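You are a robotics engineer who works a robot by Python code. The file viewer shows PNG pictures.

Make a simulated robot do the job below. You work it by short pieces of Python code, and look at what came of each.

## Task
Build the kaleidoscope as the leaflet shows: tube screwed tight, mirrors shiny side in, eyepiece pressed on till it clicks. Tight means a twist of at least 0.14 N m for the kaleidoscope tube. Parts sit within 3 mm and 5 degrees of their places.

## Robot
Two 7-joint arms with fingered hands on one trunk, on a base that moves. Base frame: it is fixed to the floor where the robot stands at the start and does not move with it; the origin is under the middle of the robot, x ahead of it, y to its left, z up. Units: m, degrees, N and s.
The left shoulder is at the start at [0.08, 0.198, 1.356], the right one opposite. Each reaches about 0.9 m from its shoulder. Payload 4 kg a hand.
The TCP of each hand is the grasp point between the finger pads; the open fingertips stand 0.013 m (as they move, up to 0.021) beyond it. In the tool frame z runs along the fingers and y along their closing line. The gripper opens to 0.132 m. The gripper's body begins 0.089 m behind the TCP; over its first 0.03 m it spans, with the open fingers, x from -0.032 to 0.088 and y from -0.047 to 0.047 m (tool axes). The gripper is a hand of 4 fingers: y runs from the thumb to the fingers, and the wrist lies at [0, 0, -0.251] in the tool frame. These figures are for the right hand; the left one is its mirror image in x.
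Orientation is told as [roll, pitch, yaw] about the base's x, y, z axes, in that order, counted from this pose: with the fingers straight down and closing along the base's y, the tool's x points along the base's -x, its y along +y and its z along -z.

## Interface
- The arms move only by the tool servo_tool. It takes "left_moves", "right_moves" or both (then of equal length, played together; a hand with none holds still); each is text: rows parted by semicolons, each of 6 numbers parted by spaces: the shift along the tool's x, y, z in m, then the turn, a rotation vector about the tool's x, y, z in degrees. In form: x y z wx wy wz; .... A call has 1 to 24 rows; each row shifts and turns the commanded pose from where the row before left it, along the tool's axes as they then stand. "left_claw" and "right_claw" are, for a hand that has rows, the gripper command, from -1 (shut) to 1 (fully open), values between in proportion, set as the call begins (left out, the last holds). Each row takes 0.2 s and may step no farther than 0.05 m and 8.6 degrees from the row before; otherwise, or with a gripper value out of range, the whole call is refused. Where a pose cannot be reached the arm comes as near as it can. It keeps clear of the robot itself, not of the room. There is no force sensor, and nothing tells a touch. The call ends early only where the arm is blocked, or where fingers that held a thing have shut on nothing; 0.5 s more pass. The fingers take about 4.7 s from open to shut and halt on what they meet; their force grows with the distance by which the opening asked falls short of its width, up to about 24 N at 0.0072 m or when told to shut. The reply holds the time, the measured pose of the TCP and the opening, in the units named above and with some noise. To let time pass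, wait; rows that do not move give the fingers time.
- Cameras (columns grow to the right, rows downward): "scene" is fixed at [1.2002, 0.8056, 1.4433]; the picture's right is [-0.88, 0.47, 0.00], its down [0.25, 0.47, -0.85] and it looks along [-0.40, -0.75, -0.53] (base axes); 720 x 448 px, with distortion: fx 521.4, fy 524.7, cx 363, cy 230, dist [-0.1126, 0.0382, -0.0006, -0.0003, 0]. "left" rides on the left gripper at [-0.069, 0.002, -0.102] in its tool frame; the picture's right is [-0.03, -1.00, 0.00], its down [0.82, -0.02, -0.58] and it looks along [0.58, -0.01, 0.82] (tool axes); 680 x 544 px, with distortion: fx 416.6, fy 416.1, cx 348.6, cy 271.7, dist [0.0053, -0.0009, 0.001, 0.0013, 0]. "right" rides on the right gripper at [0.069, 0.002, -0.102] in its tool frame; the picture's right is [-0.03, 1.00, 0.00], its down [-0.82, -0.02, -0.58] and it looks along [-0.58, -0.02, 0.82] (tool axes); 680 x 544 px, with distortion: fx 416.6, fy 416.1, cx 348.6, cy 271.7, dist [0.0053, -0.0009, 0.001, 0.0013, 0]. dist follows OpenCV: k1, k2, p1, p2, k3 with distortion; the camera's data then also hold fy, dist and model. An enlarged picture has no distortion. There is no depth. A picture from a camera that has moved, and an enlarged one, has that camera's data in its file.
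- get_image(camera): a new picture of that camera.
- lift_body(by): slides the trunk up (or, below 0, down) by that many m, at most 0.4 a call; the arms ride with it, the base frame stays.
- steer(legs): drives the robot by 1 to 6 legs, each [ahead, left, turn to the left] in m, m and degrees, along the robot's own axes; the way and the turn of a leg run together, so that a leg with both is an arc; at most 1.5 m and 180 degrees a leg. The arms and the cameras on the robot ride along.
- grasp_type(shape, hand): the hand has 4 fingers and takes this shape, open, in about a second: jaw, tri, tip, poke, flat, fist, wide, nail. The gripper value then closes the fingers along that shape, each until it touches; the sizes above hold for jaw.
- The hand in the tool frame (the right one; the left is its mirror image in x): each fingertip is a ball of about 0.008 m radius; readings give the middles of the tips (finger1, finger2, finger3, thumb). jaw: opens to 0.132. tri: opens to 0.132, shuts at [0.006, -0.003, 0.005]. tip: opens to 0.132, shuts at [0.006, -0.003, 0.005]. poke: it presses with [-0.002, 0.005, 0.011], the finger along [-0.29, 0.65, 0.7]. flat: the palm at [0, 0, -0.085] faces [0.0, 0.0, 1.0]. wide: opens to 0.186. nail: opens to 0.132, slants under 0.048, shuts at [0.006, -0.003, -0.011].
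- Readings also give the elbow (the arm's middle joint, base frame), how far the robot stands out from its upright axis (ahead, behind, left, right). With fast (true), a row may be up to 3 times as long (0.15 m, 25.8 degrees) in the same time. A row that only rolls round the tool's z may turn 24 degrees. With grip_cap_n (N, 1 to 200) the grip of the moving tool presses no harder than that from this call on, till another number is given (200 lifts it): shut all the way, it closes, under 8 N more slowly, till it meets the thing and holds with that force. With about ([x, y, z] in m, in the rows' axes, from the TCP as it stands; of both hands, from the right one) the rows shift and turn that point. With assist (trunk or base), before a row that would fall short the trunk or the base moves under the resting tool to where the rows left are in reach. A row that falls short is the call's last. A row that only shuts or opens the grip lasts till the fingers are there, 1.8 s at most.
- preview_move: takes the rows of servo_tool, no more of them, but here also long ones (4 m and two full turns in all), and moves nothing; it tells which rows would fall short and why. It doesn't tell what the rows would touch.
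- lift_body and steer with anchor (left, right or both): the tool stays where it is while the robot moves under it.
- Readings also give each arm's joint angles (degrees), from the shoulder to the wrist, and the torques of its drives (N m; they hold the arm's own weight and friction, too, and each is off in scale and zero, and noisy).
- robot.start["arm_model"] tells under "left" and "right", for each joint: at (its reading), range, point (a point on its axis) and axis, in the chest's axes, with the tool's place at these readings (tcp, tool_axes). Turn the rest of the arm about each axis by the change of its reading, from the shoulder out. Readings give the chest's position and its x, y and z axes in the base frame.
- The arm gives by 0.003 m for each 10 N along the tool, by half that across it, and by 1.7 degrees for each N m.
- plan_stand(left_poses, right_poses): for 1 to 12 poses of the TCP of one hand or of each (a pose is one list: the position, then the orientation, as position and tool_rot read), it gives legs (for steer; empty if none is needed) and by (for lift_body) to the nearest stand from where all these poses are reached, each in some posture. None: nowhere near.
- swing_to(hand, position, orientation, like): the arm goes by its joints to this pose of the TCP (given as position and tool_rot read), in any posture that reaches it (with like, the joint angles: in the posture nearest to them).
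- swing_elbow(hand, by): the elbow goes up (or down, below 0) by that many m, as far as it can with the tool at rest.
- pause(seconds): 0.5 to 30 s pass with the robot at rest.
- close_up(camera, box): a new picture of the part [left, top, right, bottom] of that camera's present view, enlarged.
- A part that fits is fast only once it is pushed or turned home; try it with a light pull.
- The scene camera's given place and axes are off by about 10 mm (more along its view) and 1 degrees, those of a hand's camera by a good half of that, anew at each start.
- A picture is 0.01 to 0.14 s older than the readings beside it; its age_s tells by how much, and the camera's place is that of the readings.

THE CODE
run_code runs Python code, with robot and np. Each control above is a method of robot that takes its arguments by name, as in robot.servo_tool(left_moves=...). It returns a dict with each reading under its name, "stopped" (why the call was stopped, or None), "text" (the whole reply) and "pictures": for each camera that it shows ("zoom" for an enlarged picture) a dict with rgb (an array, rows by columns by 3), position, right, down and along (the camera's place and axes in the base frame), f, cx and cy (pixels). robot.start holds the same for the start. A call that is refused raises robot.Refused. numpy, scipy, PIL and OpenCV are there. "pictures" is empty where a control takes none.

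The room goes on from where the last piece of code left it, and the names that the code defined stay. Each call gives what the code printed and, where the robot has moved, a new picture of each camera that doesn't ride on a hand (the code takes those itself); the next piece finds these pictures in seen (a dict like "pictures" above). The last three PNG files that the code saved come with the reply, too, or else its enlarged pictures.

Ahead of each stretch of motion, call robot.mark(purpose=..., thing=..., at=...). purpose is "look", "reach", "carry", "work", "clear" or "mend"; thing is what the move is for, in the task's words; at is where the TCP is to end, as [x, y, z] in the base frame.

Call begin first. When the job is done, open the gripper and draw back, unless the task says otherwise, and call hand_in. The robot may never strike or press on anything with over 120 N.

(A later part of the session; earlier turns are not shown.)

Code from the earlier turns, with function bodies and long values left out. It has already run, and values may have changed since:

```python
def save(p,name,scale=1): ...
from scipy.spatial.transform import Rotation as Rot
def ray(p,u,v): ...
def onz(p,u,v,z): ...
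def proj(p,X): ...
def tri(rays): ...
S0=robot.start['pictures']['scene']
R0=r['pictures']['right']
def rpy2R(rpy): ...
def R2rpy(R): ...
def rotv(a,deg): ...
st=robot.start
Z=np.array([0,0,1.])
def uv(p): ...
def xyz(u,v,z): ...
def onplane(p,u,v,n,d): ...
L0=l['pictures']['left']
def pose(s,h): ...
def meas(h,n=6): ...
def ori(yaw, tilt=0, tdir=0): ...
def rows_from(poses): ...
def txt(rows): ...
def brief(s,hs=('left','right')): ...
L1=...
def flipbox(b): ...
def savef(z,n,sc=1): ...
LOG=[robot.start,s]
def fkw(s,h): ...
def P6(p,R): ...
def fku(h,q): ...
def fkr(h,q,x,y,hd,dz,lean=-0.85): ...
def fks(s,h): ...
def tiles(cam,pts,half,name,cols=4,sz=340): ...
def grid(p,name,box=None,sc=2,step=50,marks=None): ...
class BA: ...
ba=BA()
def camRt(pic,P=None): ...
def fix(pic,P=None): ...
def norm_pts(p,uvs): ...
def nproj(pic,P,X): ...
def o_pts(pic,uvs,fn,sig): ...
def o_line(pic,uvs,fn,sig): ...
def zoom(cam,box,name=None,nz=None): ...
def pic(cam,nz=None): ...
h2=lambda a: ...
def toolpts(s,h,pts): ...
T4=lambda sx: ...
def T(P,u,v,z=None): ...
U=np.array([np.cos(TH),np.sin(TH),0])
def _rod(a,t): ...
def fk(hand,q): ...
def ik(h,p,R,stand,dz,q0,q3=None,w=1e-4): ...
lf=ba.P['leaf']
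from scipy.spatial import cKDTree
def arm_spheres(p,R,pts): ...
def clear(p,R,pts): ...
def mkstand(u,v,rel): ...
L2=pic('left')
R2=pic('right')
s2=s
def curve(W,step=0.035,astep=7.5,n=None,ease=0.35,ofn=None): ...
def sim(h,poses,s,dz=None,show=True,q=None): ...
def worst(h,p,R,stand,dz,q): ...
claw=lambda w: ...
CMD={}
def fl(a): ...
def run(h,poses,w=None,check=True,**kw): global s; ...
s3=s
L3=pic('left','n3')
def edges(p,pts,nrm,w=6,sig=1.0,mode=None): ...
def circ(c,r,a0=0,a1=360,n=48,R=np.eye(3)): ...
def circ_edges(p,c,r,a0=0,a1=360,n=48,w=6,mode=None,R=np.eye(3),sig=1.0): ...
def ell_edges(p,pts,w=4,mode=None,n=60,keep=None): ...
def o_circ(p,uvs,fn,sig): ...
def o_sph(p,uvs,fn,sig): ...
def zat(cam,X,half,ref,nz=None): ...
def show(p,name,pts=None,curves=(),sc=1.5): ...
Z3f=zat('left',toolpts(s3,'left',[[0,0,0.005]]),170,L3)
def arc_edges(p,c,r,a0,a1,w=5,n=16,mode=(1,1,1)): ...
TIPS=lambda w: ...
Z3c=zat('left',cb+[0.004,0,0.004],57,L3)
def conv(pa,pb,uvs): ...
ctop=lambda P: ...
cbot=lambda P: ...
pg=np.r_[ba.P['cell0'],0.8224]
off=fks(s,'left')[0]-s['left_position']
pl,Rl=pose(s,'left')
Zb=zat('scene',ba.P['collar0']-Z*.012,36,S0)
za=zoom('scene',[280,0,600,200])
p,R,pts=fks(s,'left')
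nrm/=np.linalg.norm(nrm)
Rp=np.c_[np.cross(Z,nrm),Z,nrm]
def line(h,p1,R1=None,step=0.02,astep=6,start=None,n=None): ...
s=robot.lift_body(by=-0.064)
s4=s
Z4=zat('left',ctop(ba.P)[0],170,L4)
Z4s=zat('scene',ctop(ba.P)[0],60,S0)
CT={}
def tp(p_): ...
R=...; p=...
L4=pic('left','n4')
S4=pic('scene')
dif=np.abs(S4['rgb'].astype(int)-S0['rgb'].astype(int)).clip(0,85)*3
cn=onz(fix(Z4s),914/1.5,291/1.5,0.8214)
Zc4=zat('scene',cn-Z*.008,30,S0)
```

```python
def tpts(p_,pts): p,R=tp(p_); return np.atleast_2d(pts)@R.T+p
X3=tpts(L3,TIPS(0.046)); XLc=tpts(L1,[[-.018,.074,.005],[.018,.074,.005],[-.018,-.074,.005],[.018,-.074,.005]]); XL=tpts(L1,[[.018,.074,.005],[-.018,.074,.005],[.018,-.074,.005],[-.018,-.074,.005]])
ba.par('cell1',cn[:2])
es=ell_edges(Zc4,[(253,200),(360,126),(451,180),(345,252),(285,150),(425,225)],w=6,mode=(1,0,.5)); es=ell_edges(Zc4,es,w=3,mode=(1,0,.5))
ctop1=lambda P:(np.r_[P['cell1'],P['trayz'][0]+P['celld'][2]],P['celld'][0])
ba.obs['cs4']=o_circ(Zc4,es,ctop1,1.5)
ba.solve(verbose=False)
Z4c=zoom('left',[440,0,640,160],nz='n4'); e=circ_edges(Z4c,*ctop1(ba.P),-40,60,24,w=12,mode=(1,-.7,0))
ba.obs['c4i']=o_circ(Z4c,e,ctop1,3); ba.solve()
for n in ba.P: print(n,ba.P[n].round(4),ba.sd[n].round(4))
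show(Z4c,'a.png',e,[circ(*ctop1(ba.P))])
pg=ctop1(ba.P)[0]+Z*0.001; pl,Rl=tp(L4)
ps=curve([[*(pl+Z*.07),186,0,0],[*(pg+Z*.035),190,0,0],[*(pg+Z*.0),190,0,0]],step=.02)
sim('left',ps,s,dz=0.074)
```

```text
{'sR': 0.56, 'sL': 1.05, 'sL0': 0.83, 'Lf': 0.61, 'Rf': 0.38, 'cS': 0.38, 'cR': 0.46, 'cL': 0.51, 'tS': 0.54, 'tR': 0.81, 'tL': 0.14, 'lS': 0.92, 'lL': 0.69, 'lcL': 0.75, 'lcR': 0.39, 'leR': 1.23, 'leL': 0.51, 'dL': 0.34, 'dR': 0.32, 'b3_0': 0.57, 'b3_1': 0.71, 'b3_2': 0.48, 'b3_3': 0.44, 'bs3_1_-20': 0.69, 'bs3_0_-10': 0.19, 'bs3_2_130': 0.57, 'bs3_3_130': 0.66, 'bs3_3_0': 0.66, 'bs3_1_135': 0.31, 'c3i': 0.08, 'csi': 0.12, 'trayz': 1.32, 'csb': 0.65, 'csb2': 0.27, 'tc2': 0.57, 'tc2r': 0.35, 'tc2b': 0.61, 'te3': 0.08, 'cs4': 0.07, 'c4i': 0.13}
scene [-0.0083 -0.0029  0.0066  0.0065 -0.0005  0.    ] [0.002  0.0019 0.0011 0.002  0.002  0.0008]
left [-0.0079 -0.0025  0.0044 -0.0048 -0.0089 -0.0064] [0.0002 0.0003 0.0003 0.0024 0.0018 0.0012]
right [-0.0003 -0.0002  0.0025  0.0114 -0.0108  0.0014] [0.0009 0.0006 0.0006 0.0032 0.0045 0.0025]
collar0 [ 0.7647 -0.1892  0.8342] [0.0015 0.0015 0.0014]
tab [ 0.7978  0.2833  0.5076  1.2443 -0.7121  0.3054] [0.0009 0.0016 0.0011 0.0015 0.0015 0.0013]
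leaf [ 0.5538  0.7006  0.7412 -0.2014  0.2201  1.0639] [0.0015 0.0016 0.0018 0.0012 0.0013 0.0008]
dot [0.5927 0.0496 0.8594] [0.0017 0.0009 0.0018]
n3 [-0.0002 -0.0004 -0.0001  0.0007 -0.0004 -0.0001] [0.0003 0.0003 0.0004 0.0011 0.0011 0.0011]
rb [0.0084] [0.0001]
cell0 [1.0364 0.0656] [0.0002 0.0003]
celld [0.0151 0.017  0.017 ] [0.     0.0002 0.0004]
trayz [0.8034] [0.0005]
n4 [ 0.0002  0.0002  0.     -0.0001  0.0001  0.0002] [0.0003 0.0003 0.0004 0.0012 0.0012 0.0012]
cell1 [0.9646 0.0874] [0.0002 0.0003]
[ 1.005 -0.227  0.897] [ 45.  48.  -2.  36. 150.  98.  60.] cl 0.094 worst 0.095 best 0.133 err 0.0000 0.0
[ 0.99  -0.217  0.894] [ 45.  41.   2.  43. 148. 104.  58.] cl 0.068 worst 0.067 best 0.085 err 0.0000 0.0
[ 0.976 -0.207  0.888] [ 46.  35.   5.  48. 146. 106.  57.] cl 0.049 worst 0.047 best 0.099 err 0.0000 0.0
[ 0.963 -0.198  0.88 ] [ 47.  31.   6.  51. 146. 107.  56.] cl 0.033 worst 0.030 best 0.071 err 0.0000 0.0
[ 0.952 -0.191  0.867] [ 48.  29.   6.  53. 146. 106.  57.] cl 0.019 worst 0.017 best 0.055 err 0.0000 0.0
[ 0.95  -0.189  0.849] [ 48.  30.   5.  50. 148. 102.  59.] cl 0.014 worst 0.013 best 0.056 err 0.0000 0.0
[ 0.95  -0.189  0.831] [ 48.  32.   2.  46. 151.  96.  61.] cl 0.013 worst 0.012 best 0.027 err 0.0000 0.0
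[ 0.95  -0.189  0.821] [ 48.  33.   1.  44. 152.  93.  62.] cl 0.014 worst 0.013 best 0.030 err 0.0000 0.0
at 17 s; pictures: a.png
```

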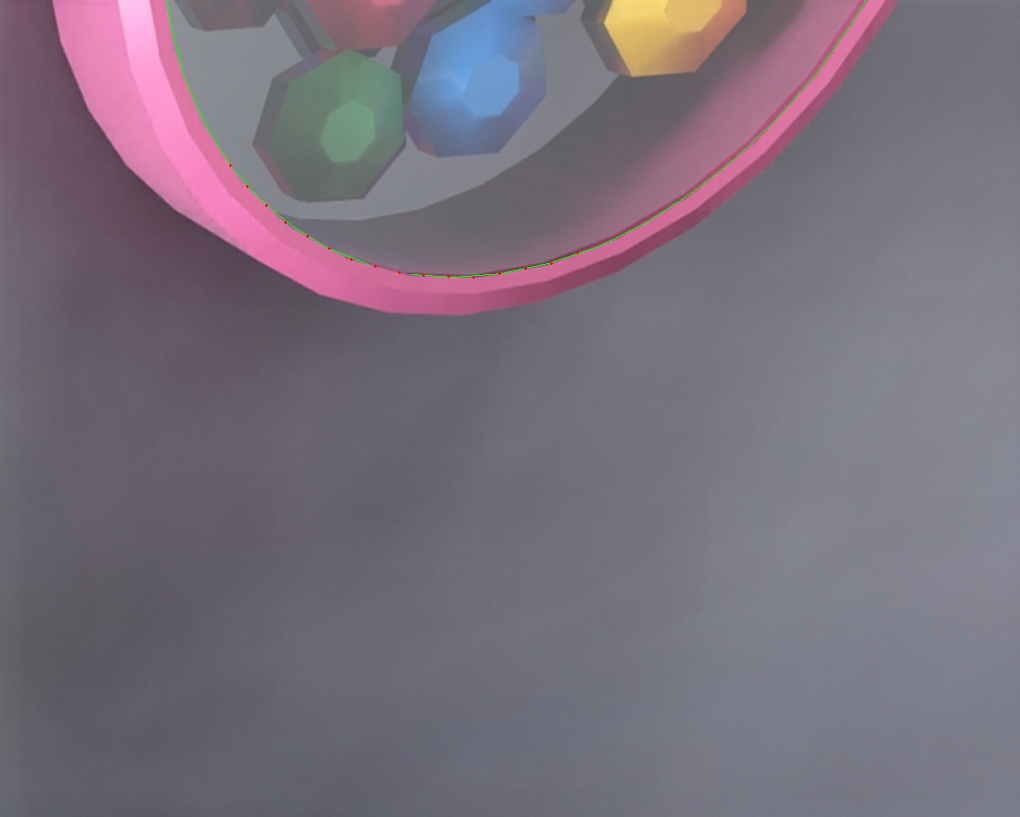

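```python
print(CT['left'][0],CT['right'][0])
def cur(h,verbose=False):
    a=tp(pic(h))
    for i in range(4):
        b=tp(pic(h)); d=np.linalg.norm(a[0]-b[0]); a=b
        if verbose: print('  ',b[0].round(4))
        if d<1e-5: break
    return a
robot.mark(purpose='mend',thing='bead cell',at=fl(pg))
s=robot.lift_body(by=0.07); LOG.append(s); brief(s,['left']); print(s['trunk travel left (down, up)'])
pl,Rl=cur('left',True)
run('left',line('left',pg+[0.012,-0.004,0.06],ori(188),start=(pl,Rl),step=0.017))
s=robot.swing_elbow(hand='left',by=0.04); LOG.append(s); brief(s,['left']); print(clear(*fks(s,'left')))
pl,Rl=cur('left',True)
ba.par('n5',np.zeros(6),[.0004]*3+[.0012]*3); L5=pic('left','n5')
Z5=zat('left',ctop1(ba.P)[0],75,L5); show(Z5,'a.png',None,[circ(*ctop1(ba.P))])
```

```text
[-0.06927827  0.00062184 -0.10208048] [ 0.0709      0.0017775  -0.10169705]
t 18.8 stopped None robot [0.2795, -0.1035, -38.1] chest [0.2826, -0.1027, 1.4313]
left [1.0364, 0.0676, 0.8949] [0.0, -0.2, -174.4] w 0.0459 q [44.7, 54.7, -8.5, 32.2, 151.8, 93.9, 61.1] tau [-1.41, 19.9, 11.06, 6.36, -0.28, 0.21, 0.09] elb [0.7418, 0.0361, 1.2371]
[-0.837, 0.003]
   [1.0359 0.0642 0.8949]
t 20.0 stopped None robot [0.2795, -0.1035, -38.1] chest [0.2803, -0.1026, 1.4322]
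left [0.9753, 0.0847, 0.8803] [0.3, 0.5, -172.3] w 0.0461 q [47.6, 32.3, 0.4, 57.5, 145.3, 109.1, 53.4] tau [-1.47, 16.88, 10.15, 6.67, -0.15, 0.0, 0.21] elb [0.6716, 0.0384, 1.1637]
err mm [-1.3  1.3 -1.1] deg [-0.23 -0.54 -0.3 ] leaflet clearance 0.025
t 20.9 stopped None robot [0.2795, -0.1035, -38.1] chest [0.2803, -0.1019, 1.436]
left [0.9757, 0.0846, 0.88] [0.3, 0.2, -172.2] w 0.0461 q [47.6, 32.6, 0.3, 56.3, 145.7, 108.0, 54.0] tau [-1.38, 16.43, 10.23, 6.72, -0.15, 0.11, 0.17] elb [0.6748, 0.0346, 1.1684]
0.028346179213693985
   [0.9766 0.0838 0.8804]
at 21 s; pictures: scene, a.png
```

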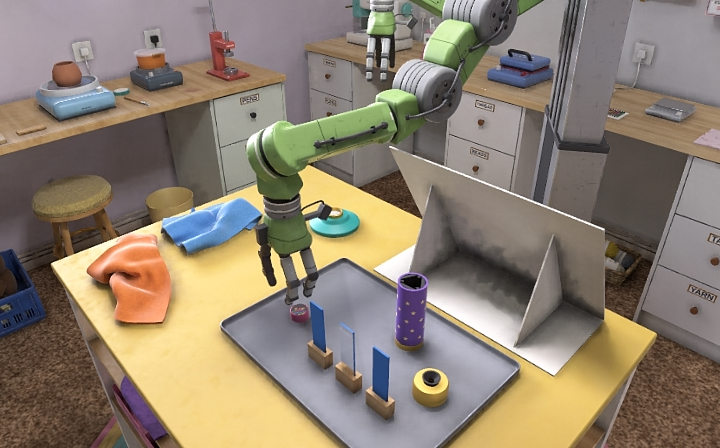

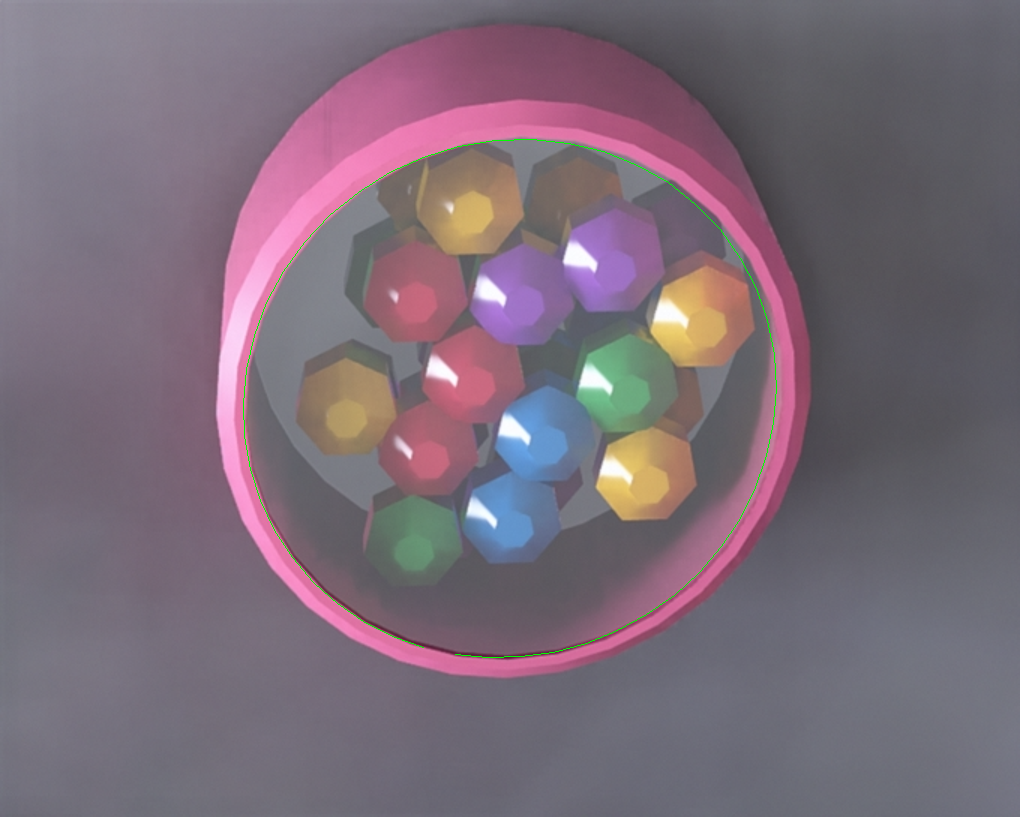

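```python
print([k for k in s.keys()],s['text'][:200])
prs=[(L0,st),(L1,LOG[1]),(L2,s2),(L3,s3),(L4,s4),(L5,s)]
M=Rot.from_matrix(np.array([pose(s_,'left')[1].T@p_['_M'] for p_,s_ in prs])).mean().as_matrix()
print(np.array([pose(s_,'left')[1].T@(p_['position']-pose(s_,'left')[0]) for p_,s_ in prs]).round(4))
CT['left']=(np.array([-.069,.002,-.102]),M); camRt(R2)
CT['right']=(np.array([.069,.002,-.102]),Rot.from_matrix(np.array([pose(s_,'right')[1].T@p_['_M'] for p_,s_ in [(R0,st),(R2,s2)]])).mean().as_matrix())
X3=tpts(L3,TIPS(0.046)); XLc=tpts(L1,[[-.018,.074,.005],[.018,.074,.005],[-.018,-.074,.005],[.018,-.074,.005]]); XL=tpts(L1,[[.018,.074,.005],[-.018,.074,.005],[.018,-.074,.005],[-.018,-.074,.005]]); XL0=tpts(L0,T4(-1)); XRc=tpts(R0,T4(1)); XR=tpts(R0,T4(-1))
for n in ('n3','n4','n5'): ba.P.pop(n); ba.pri.pop(n)
e=circ_edges(Z5,*ctop1(ba.P),w=6,mode=(1,-.7,0)); ba.obs['c5i']=o_circ(Z5,e,ctop1,1.5)
ba.solve()
for n in ba.P: print(n,ba.P[n].round(4),ba.sd[n].round(4))
lf=ba.P['leaf']
za=zoom('scene',[330,70,490,170]); p,R,pts=fks(s,'left'); off=p-tp(L5)[0]; nrm=np.cross(pts[5]-pts[1],Z); nrm/=np.linalg.norm(nrm)
Rp=np.c_[np.cross(Z,nrm),Z,nrm]
cv=[]
for o in (0,-0.04):
    vv=np.linspace(-.25,0,251); E_=np.array([T(ba.P,lf[1],v,lf[5]) for v in vv]); X=E_[np.argmin(np.abs((E_-pts[4])@nrm-o))]
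    cv+= [[X,X+Z*.05]]+[[X+Z*k-U*.004,X+Z*k+U*.004] for k in np.arange(0,.051,.01)]
show(za,'b.png',None,cv+[circ(pts[4]-off,.055,R=Rp)],sc=2)
```

```text
['stopped', 'text', 'clock', 'left_position', 'left_tool_rot', 'left_grip_width', 'left_shape', 'left_fingertips', 'left_joint angles', 'left_joint torques', 'left_elbow', 'right_position', 'right_tool_rot', 'right_grip_width', 'right_shape', 'right_fingertips', 'right_joint angles', 'right_joint torques', 'right_elbow', 'trunk travel left (down, up)', 'robot x, y, heading', 'stands out', 'chest position', 'chest axes', 'pictures'] clock: 20.9
left_position: [0.9757, 0.0846, 0.88]
left_tool_rot: [0.3, 0.2, -172.2]
left_grip_width: 0.0461
left_shape: jaw
left_fingertips: [[-0.0179, 0.0309, 0.0056], [0.0188, 0.031, 0.0053], [0.018
[[-0.0693  0.0006 -0.1021]
 [-0.0691  0.0013 -0.1017]
 [-0.0685  0.0012 -0.1018]
 [-0.0675  0.0022 -0.1013]
 [-0.0689  0.0035 -0.0995]
 [-0.0685  0.0016 -0.1024]]
{'sR': 0.28, 'sL': 1.07, 'sL0': 1.12, 'Lf': 0.64, 'Rf': 0.39, 'cS': 0.45, 'cR': 0.57, 'cL': 0.62, 'tS': 0.52, 'tR': 0.98, 'tL': 0.46, 'lS': 1.02, 'lL': 0.74, 'lcL': 0.67, 'lcR': 0.4, 'leR': 1.22, 'leL': 0.59, 'dL': 0.34, 'dR': 0.33, 'b3_0': 0.49, 'b3_1': 0.73, 'b3_2': 0.44, 'b3_3': 0.41, 'bs3_1_-20': 0.68, 'bs3_0_-10': 0.24, 'bs3_2_130': 0.57, 'bs3_3_130': 0.72, 'bs3_3_0': 0.75, 'bs3_1_135': 0.32, 'c3i': 0.16, 'csi': 0.23, 'trayz': 1.92, 'csb': 0.52, 'csb2': 0.48, 'tc2': 0.8, 'tc2r': 0.32, 'tc2b': 1.44, 'te3': 0.23, 'cs4': 0.2, 'c4i': 0.31, 'c5i': 0.36}
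scene [-0.006  -0.0041  0.0051  0.0048 -0.0017 -0.0004] [0.0017 0.0018 0.0009 0.0018 0.0017 0.0007]
left [-0.0063 -0.0021  0.0041 -0.0007 -0.0109 -0.0067] [0.0002 0.0002 0.0002 0.0015 0.0014 0.0012]
right [-0.0004 -0.0018  0.0017  0.0122 -0.0114  0.0015] [0.0009 0.0006 0.0006 0.0027 0.0041 0.0026]
collar0 [ 0.7638 -0.1898  0.8327] [0.0015 0.0013 0.0013]
tab [ 0.7964  0.2835  0.5064  1.2452 -0.7115  0.3064] [0.0008 0.0015 0.0011 0.0014 0.0014 0.0013]
leaf [ 0.5524  0.6988  0.7394 -0.2014  0.2209  1.0631] [0.0014 0.0016 0.0017 0.0012 0.0012 0.0007]
dot [0.592  0.0499 0.8577] [0.0017 0.0007 0.0017]
rb [0.0083] [0.]
cell0 [1.0361 0.0671] [0.0002 0.0001]
celld [0.0151 0.017  0.017 ] [0.     0.0002 0.0004]
trayz [0.8033] [0.0005]
cell1 [0.964  0.0889] [0.0001 0.0001]
at 21 s; pictures: b.png
```

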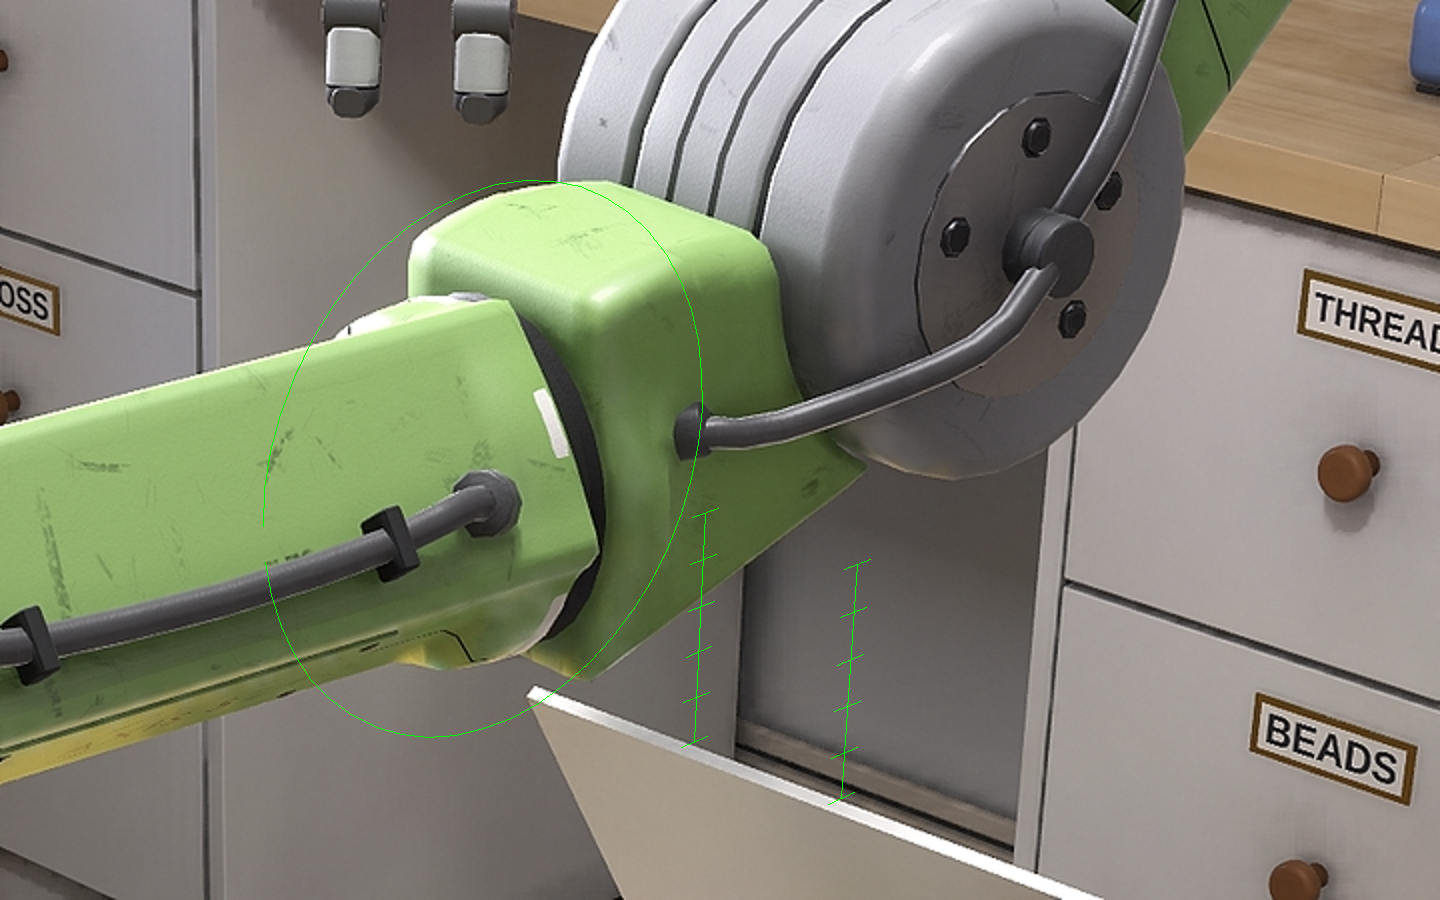

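```python
def cur(h): return tp(pic(h))
def run(h,poses,w=None,check=True,**kw):
    global s
    rw=rows_from(poses); a={h+'_moves':txt(rw)}
    if check:
        pv=robot.preview_move(**a)
        if 'every row is in reach' not in pv: print(pv['text']); raise RuntimeError('short')
    if w is not None: a[h+'_claw']=claw(w)
    s=robot.servo_tool(**a,**kw); LOG.append(s); CMD[h]=poses[-1]; brief(s,[h])
    p,R=cur(h); print('at',p.round(4),'err mm',((p-poses[-1][0])*1e3).round(1),'deg',Rot.from_matrix(R@poses[-1][1].T).as_rotvec(degrees=True).round(2),'leaflet clearance %.3f'%clear(*fks(s,h)))
    return s
def line(h,p1,R1=None,step=0.02,astep=6,start=None,n=None):
    p0,R0_=cur(h) if start is None else start; R1=R0_ if R1 is None else R1; p1=np.array(p1,float)
    rv=Rot.from_matrix(R0_.T@R1).as_rotvec()
    n=n or max(1,int(np.ceil(max(np.linalg.norm(p1-p0)/step,np.degrees(np.linalg.norm(rv))/astep))))
    return [(p0+(p1-p0)*t,R0_@Rot.from_rotvec(rv*t).as_matrix()) for t in np.linspace(0,1,n+1)]
def grip(h,w,n=1,**kw):
    global s
    s=robot.servo_tool(**{h+'_moves':txt(np.zeros((n,6))),h+'_claw':claw(w)},**kw); LOG.append(s); brief(s,[h]); print(s[h+'_fingertips']); return s
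pg=ctop1(ba.P)[0]+Z*0.001; pl,Rl=cur('left')
robot.mark(purpose='reach',thing='bead cell',at=fl(pg))
ps=curve([[*pl,188,0,0],[*(pg+Z*.025),188,0,0],[*pg,188,0,0]],step=.014); ps[0]=(pl,Rl)
run('left',ps,w=0.038)
L6=pic('left'); Z6=zat('left',pg,150,L6); show(Z6,'a.png',proj(fix(Z6),tpts(Z6,TIPS(.038))),[circ(*ctop1(ba.P))])
```

```text
t 22.5 stopped None robot [0.2795, -0.1035, -38.1] chest [0.2804, -0.1018, 1.436]
left [0.9654, 0.089, 0.8238] [-0.2, -0.1, -171.5] w 0.0391 q [48.0, 36.1, -5.3, 47.3, 151.9, 93.3, 60.8] tau [-1.73, 15.75, 10.08, 6.55, -0.24, 0.19, 0.17] elb [0.6779, 0.0386, 1.1673]
at [0.9657 0.0892 0.8233] err mm [1.7 0.4 2. ] deg [0.2  0.06 0.32] leaflet clearance 0.015
at 23 s; pictures: scene, a.png
```

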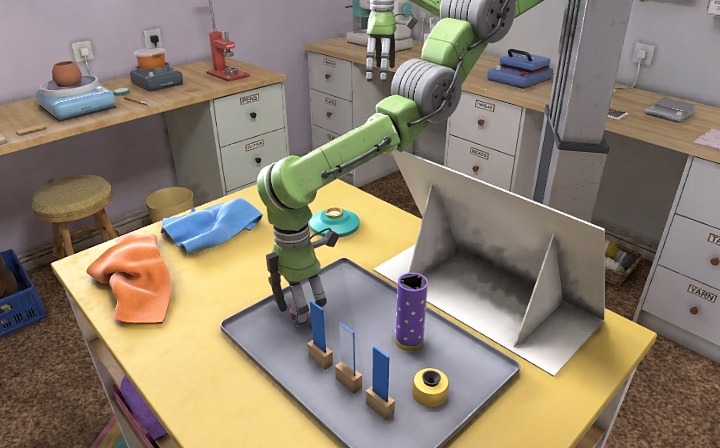

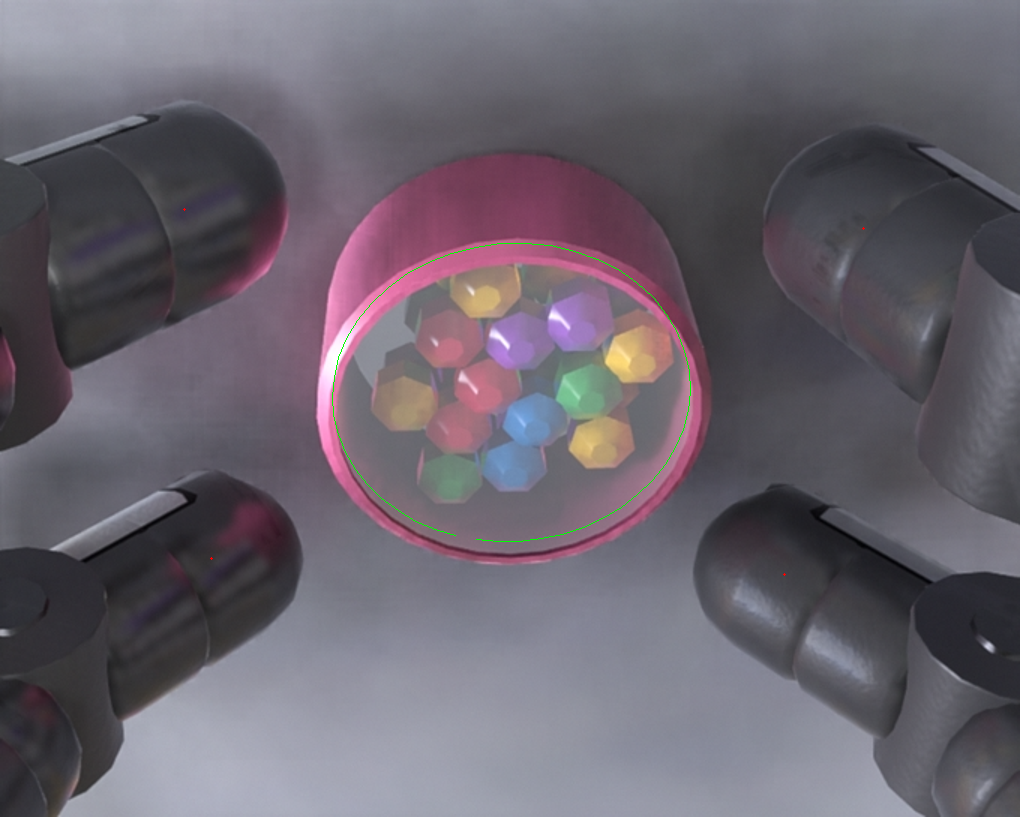

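```python
e=ell_edges(Z6,np.array([(334,412),(515,256),(695,400),(510,556),(390,300),(640,510)])/1.5,w=4,mode=(1,-.7,0)); e=ell_edges(Z6,e,w=2,mode=(1,-.7,0))
ba.obs['c6i']=o_circ(Z6,e,ctop1,1.5)
Z6s=zat('scene',ctop1(ba.P)[0]+Z*.01,60,S0)
ba.solve()
for n in ba.P: print(n,ba.P[n].round(4),ba.sd[n].round(4))
show(Z6,'a.png',e,[circ(*ctop1(ba.P))]); show(Z6s,'b.png',proj(fix(Z6s),tpts(Z6,TIPS(.039))),[circ(*ctop1(ba.P))],sc=2)
print(tp(Z6)[0],cur('left')[0])
```

```text
{'sR': 0.49, 'sL': 1.12, 'sL0': 0.98, 'Lf': 0.89, 'Rf': 0.43, 'cS': 0.54, 'cR': 0.8, 'cL': 0.89, 'tS': 0.55, 'tR': 1.34, 'tL': 0.28, 'lS': 0.84, 'lL': 0.17, 'lcL': 0.47, 'lcR': 0.29, 'leR': 0.81, 'leL': 0.21, 'dL': 0.39, 'dR': 0.38, 'b3_0': 1.04, 'b3_1': 0.6, 'b3_2': 0.57, 'b3_3': 0.43, 'bs3_1_-20': 1.32, 'bs3_0_-10': 0.45, 'bs3_2_130': 0.34, 'bs3_3_130': 0.88, 'bs3_3_0': 0.52, 'bs3_1_135': 0.27, 'c3i': 0.27, 'csi': 0.42, 'trayz': 1.49, 'csb': 0.31, 'csb2': 0.85, 'tc2': 1.42, 'tc2r': 0.29, 'tc2b': 1.09, 'te3': 0.45, 'cs4': 0.4, 'c4i': 1.35, 'c5i': 0.67, 'c6i': 0.81}
scene [-0.0038 -0.003   0.0048  0.0065 -0.0042  0.0008] [0.0017 0.0018 0.0009 0.0018 0.0017 0.0007]
left [-0.0062 -0.0036  0.0046 -0.0114 -0.0113 -0.003 ] [0.0002 0.0002 0.0002 0.0012 0.0013 0.0011]
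right [-0.0015 -0.0028  0.0016  0.003  -0.0045  0.0032] [0.0008 0.0006 0.0006 0.0026 0.0039 0.0027]
collar0 [ 0.7654 -0.188   0.8357] [0.0015 0.0013 0.0013]
tab [ 0.7986  0.283   0.5092  1.2469 -0.7119  0.3071] [0.0008 0.0015 0.0011 0.0014 0.0015 0.0013]
leaf [ 0.5554  0.7015  0.7414 -0.2001  0.2215  1.0652] [0.0013 0.0014 0.0017 0.0012 0.0013 0.0007]
dot [0.5933 0.0513 0.8605] [0.0017 0.0007 0.0017]
rb [0.0084] [0.]
cell0 [1.0367 0.0673] [0.0002 0.0001]
celld [0.015  0.017  0.0169] [0.     0.0002 0.0004]
trayz [0.8046] [0.0005]
cell1 [0.9643 0.089 ] [0.0001 0.0001]
[0.96567142 0.08923327 0.82326882] [0.96567142 0.08923327 0.82326882]
at 23 s; pictures: a.png, b.png
```

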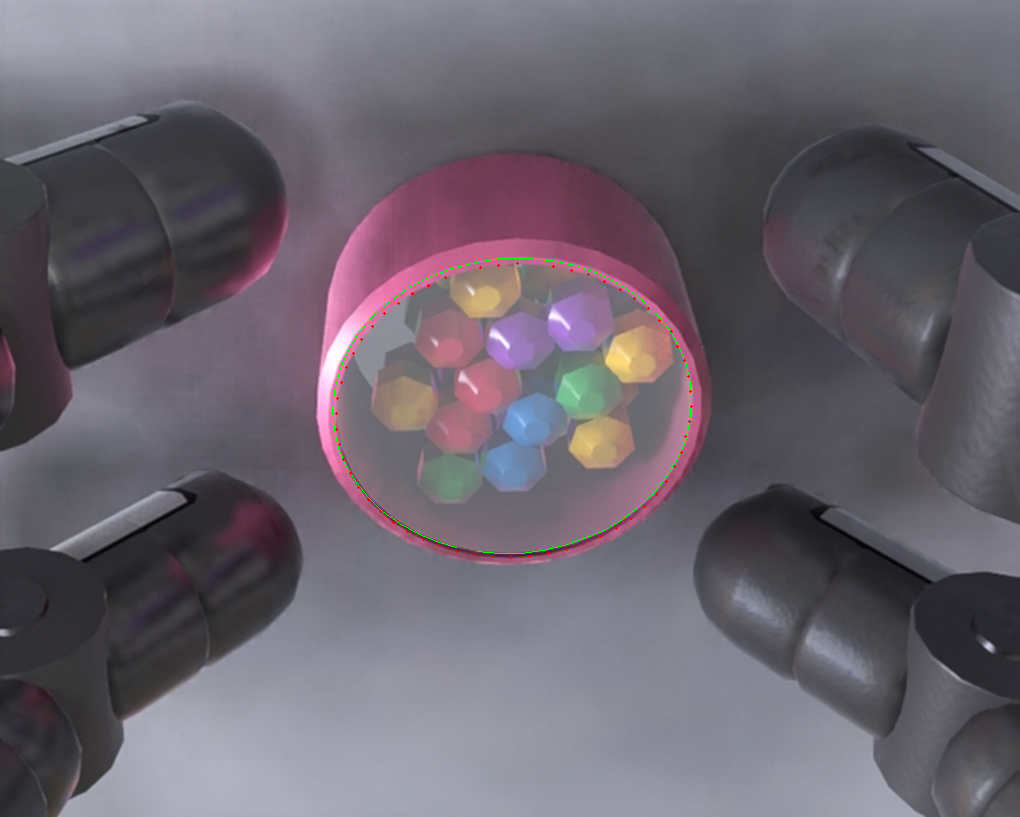

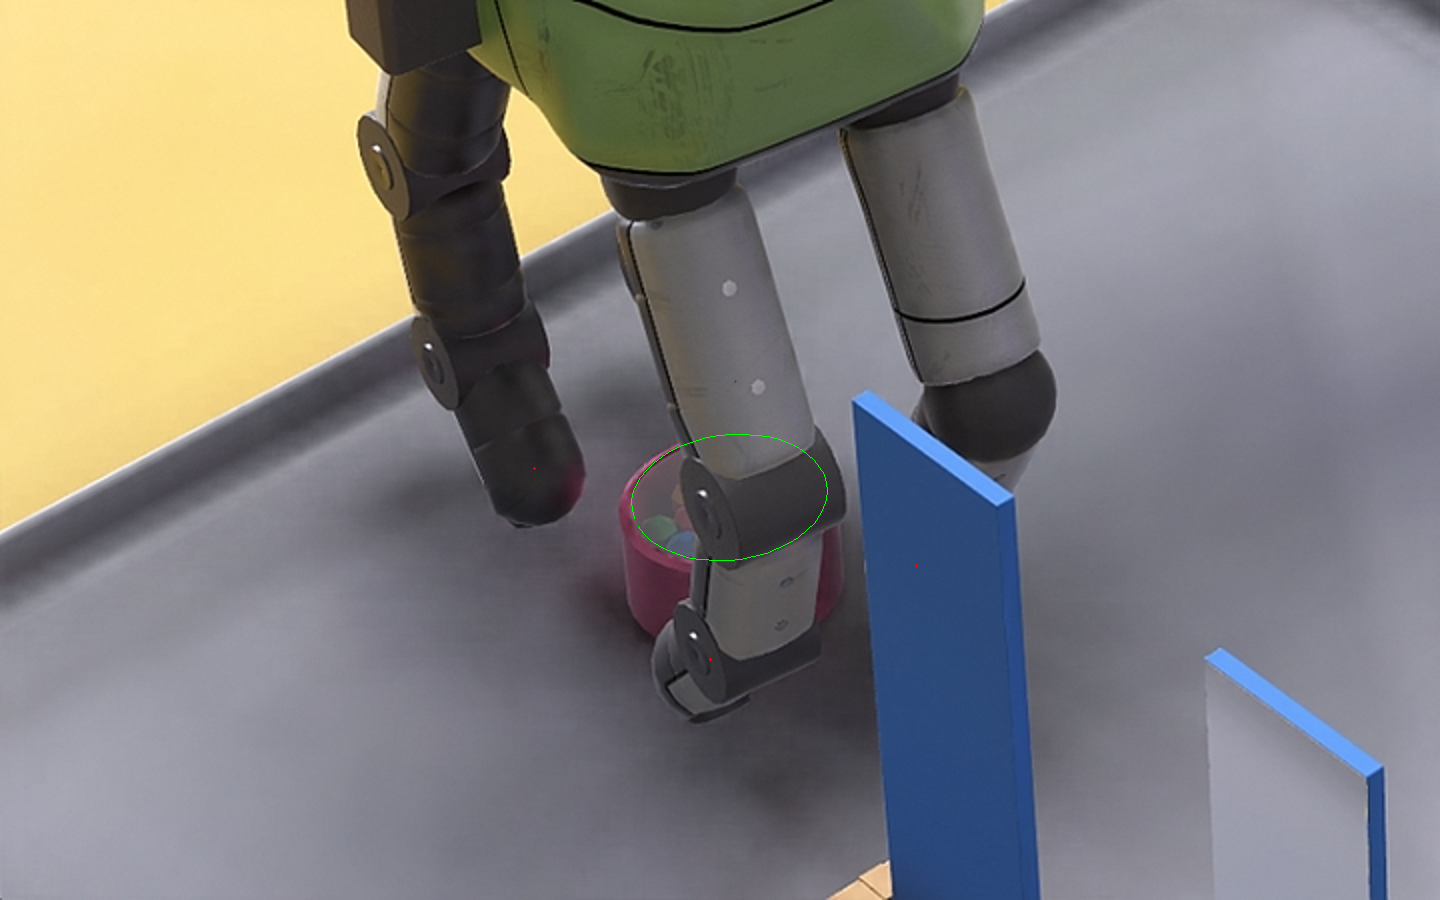

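```python
for n in ('n3','n4','n5','n6'): ba.par(n,np.zeros(6),[.0004]*3+[.001]*3)
Z6['nz']='n6'; ba.solve(verbose=False); print(ba.P['left'].round(4),ba.P['scene'].round(4),ba.P['trayz'],ba.P['cell1'],[ba.P[n].round(4) for n in ('n3','n4','n5','n6')])
pl,Rl=cur('left')
ps=line('left',pl+[-.0012,0,-.0015],start=(pl,Rl)); ps+= [ps[-1]]*2
run('left',ps,w=0,grip_cap_n=10); print(s['left_fingertips'])
L7=pic('left'); Z7=zat('left',pg,150,L7); show(Z7,'a.png',proj(fix(Z7),tpts(Z7,s['left_fingertips'])),[circ(*ctop1(ba.P))])
# base model from the scene picture
ba.par('base',ba.P['collar0'][:2]); ba.par('based',[0.0325,0.028,0.0214,0.008,0.06,0.0182])
bflat=lambda P,b='base':(np.r_[P[b],P['tab'][0]+P['based'][1]],P['based'][0])
bcb=lambda P,b='base':(np.r_[P[b],P['tab'][0]+P['based'][1]],P['based'][2])
bct=lambda P,b='base':(np.r_[P[b],P['tab'][0]+P['based'][1]+P['based'][3]-.0012],P['based'][2])
e1=ell_edges(Zb,h2([(457,425),(500,503),(600,544),(720,554),(850,532),(960,478),(997,415),(945,330),(520,335)]),w=2,keep=lambda q:q[1]>220)
e2=ell_edges(Zb,h2([(550,432),(590,482),(660,503),(720,506),(800,496),(870,466),(902,425)]),w=2,keep=lambda q:q[1]>228,mode=(-1,0,1))
ba.obs['bfs']=o_circ(Zb,e1,bflat,1); ba.obs['bcbs']=o_circ(Zb,e2,bcb,1); ba.obs['bcts']=o_circ(Zb,h2([(547,372),(570,412),(640,447),(720,454),(800,445),(880,406),(904,358)]),bct,1)
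ba.obs['link']=lambda P:(P['collar0']-bct(P)[0])/0.001
ba.solve(verbose=False); print(ba.P['base'],ba.P['based'],ba.P['tab'])
show(Zb,'b.png',np.r_[e1,e2],[circ(*f(ba.P)) for f in (bflat,bcb,bct)])
```

```text
[-0.0064 -0.0027  0.0042 -0.0051 -0.0098 -0.0062] [-0.0072 -0.0025  0.0063  0.0064 -0.0007  0.0001] [0.80382091] [0.96430098 0.08896055] [array([-0.    , -0.0003, -0.0001,  0.0005, -0.0001, -0.0001]), array([ 0.0004,  0.0003,  0.    , -0.0002,  0.0002,  0.0002]), array([ 0.    ,  0.0002,  0.0003, -0.0002, -0.    ,  0.    ]), array([-0.0002, -0.0008, -0.0002,  0.0004, -0.0001, -0.    ])]
t 23.6 stopped None robot [0.2795, -0.1035, -38.1] chest [0.2803, -0.1019, 1.436]
left [0.9631, 0.0894, 0.8221] [-0.2, 0.0, -171.5] w 0.0159 q [48.0, 35.8, -5.3, 47.6, 152.0, 93.2, 60.8] tau [-1.48, 16.07, 9.74, 6.52, -0.22, 0.13, 0.14] elb [0.6753, 0.0392, 1.1677]
at [0.9633 0.0881 0.821 ] err mm [-1.2 -1.2 -0.8] deg [ 0.07 -0.01  0.01] leaflet clearance 0.013
[[-0.0186, 0.015, 0.0053], [0.0182, 0.0149, 0.0055], [0.0186, -0.0148, 0.0062], [-0.0183, -0.0167, 0.0055]]
[ 0.7636597  -0.18757959] [0.03204225 0.02928205 0.02112311 0.00821298 0.06       0.0182    ] [ 0.7977885   0.28373656  0.50760187  1.24443544 -0.71116223  0.30625367]
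at 24 s; pictures: scene, a.png, b.png
```

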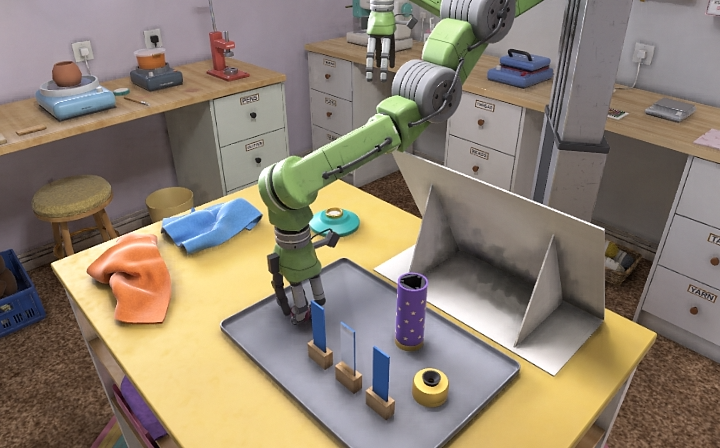

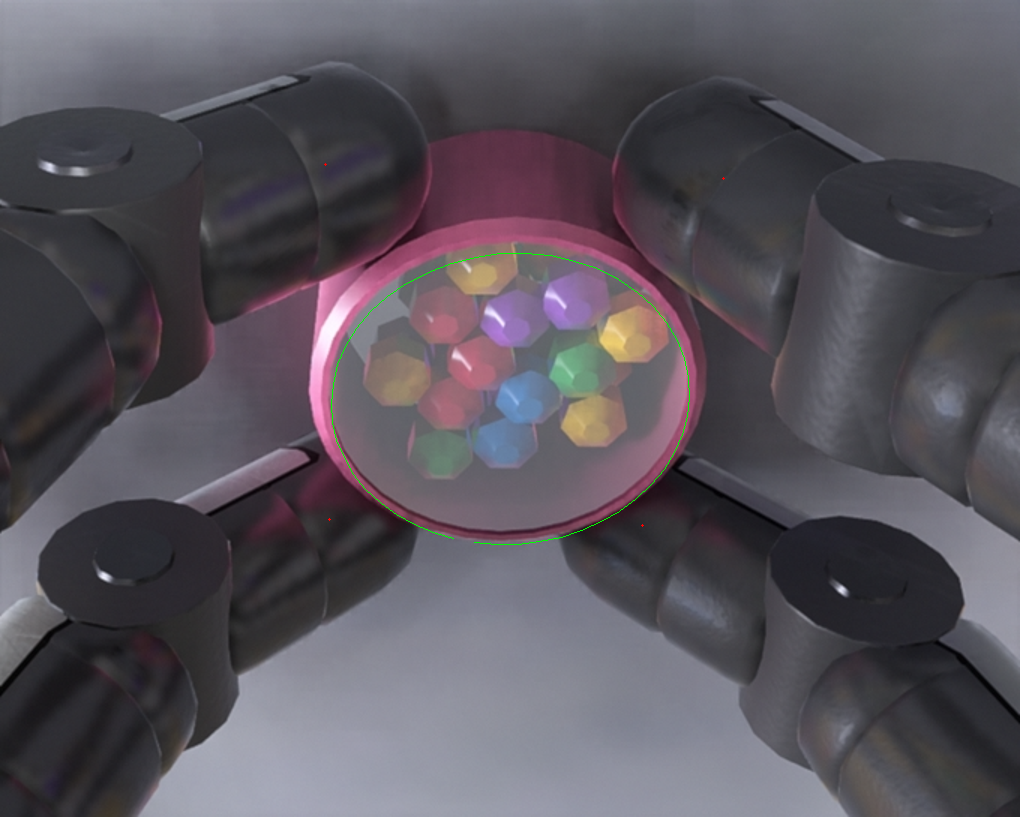

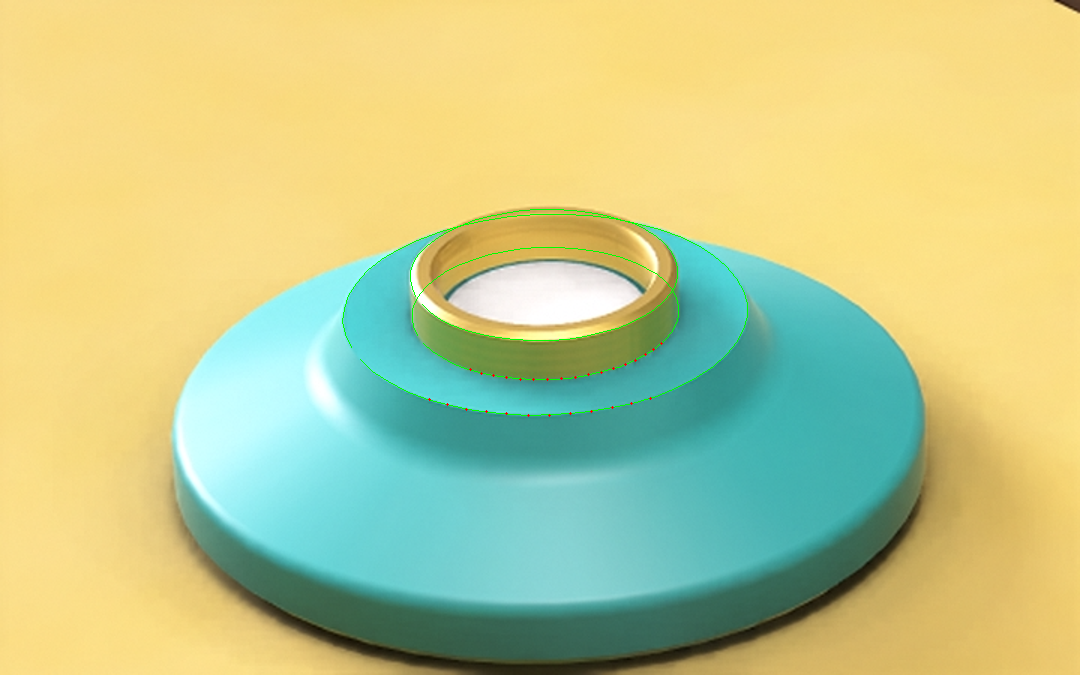

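```python
TZ=ba.P['tab'][0]; TH=ba.P['tab'][1]; A0=np.degrees(TH); U=np.array([np.cos(TH),np.sin(TH),0]); V=np.array([-np.sin(TH),np.cos(TH),0]); lf=ba.P['leaf']
LEAF=np.array([xyz(lf[0]+(lf[1]-lf[0])*a,v,TZ+(lf[5]-TZ)*a) for a in np.linspace(0,1,25) for v in np.linspace(lf[3],lf[4],43)]); LT=cKDTree(LEAF)
hv=lambda a:np.array([np.cos(np.radians(a)),np.sin(np.radians(a)),0])
B=np.r_[ba.P['base'],0]
pl,Rl=cur('left')
W=[[*pl,188,0,0],[*xyz(.958,-.195,.865),187,0,0],[*xyz(.93,-.32,.905),178,0,0],[*xyz(.82,-.41,.91),170,0,0],[*(B+hv(-15)*.03+Z*.89),165,0,0]]
ps=curve(W,step=.032); ps[0]=(pl,Rl)
def mincl(h,ps,dz=None,stand=None):
    stand=stand or s['robot x, y, heading']; dz=s['chest position'][2]-1.3586 if dz is None else dz; q=np.array(s[h+'_joint angles']); o=[]
    for p,R in ps[1:]:
        q,e,ea=ik(h,p,R,stand,dz,q,w=2e-3); o.append(min(clear(*fkr(h,q,*stand,dz)),np.nan_to_num(worst(h,p,R,stand,dz,q)[0],nan=1)))
    print(np.round(o,3),q.round()); return min(o)
if mincl('left',ps)>0.01:
    robot.mark(purpose='carry',thing='bead cell',at=fl(B+Z*.848))
    run('left',ps)
    ba.par('n8',np.zeros(6),[.0004]*3+[.001]*3); L8=pic('left','n8'); Z8=zat('left',np.r_[[bflat(ba.P)[0]],[cur('left')[0]]],215,L8)
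    show(Z8,'a.png',None,[circ(*f(ba.P)) for f in (bflat,bct)])
    Z8s=zat('scene',bflat(ba.P)[0]+Z*.02,60,S0); show(Z8s,'b.png',None,[circ(*f(ba.P)) for f in (bflat,)],sc=2)
```

```text
[0.018 0.026 0.029 0.029 0.03  0.034 0.041 0.043 0.045 0.049 0.054 0.059
 0.066 0.074 0.083 0.086] [  7.   3.   8.  92. 134. 129.  60.]
t 27.5 stopped None robot [0.2795, -0.1035, -38.1] chest [0.2805, -0.1033, 1.4356]
left [0.7929, -0.1964, 0.8929] [0.0, 0.2, 164.9] w 0.0133 q [7.2, 0.6, 13.4, 88.5, 134.2, 128.1, 60.2] tau [-0.92, 10.12, 8.85, 6.63, -0.18, 0.17, 0.11] elb [0.5301, -0.0358, 1.1098]
at [ 0.7929 -0.1963  0.8912] err mm [ 0.3 -0.9  1.2] deg [-0.07 -0.11 -0.03] leaflet clearance 0.087
at 28 s; pictures: scene, a.png, b.png
```

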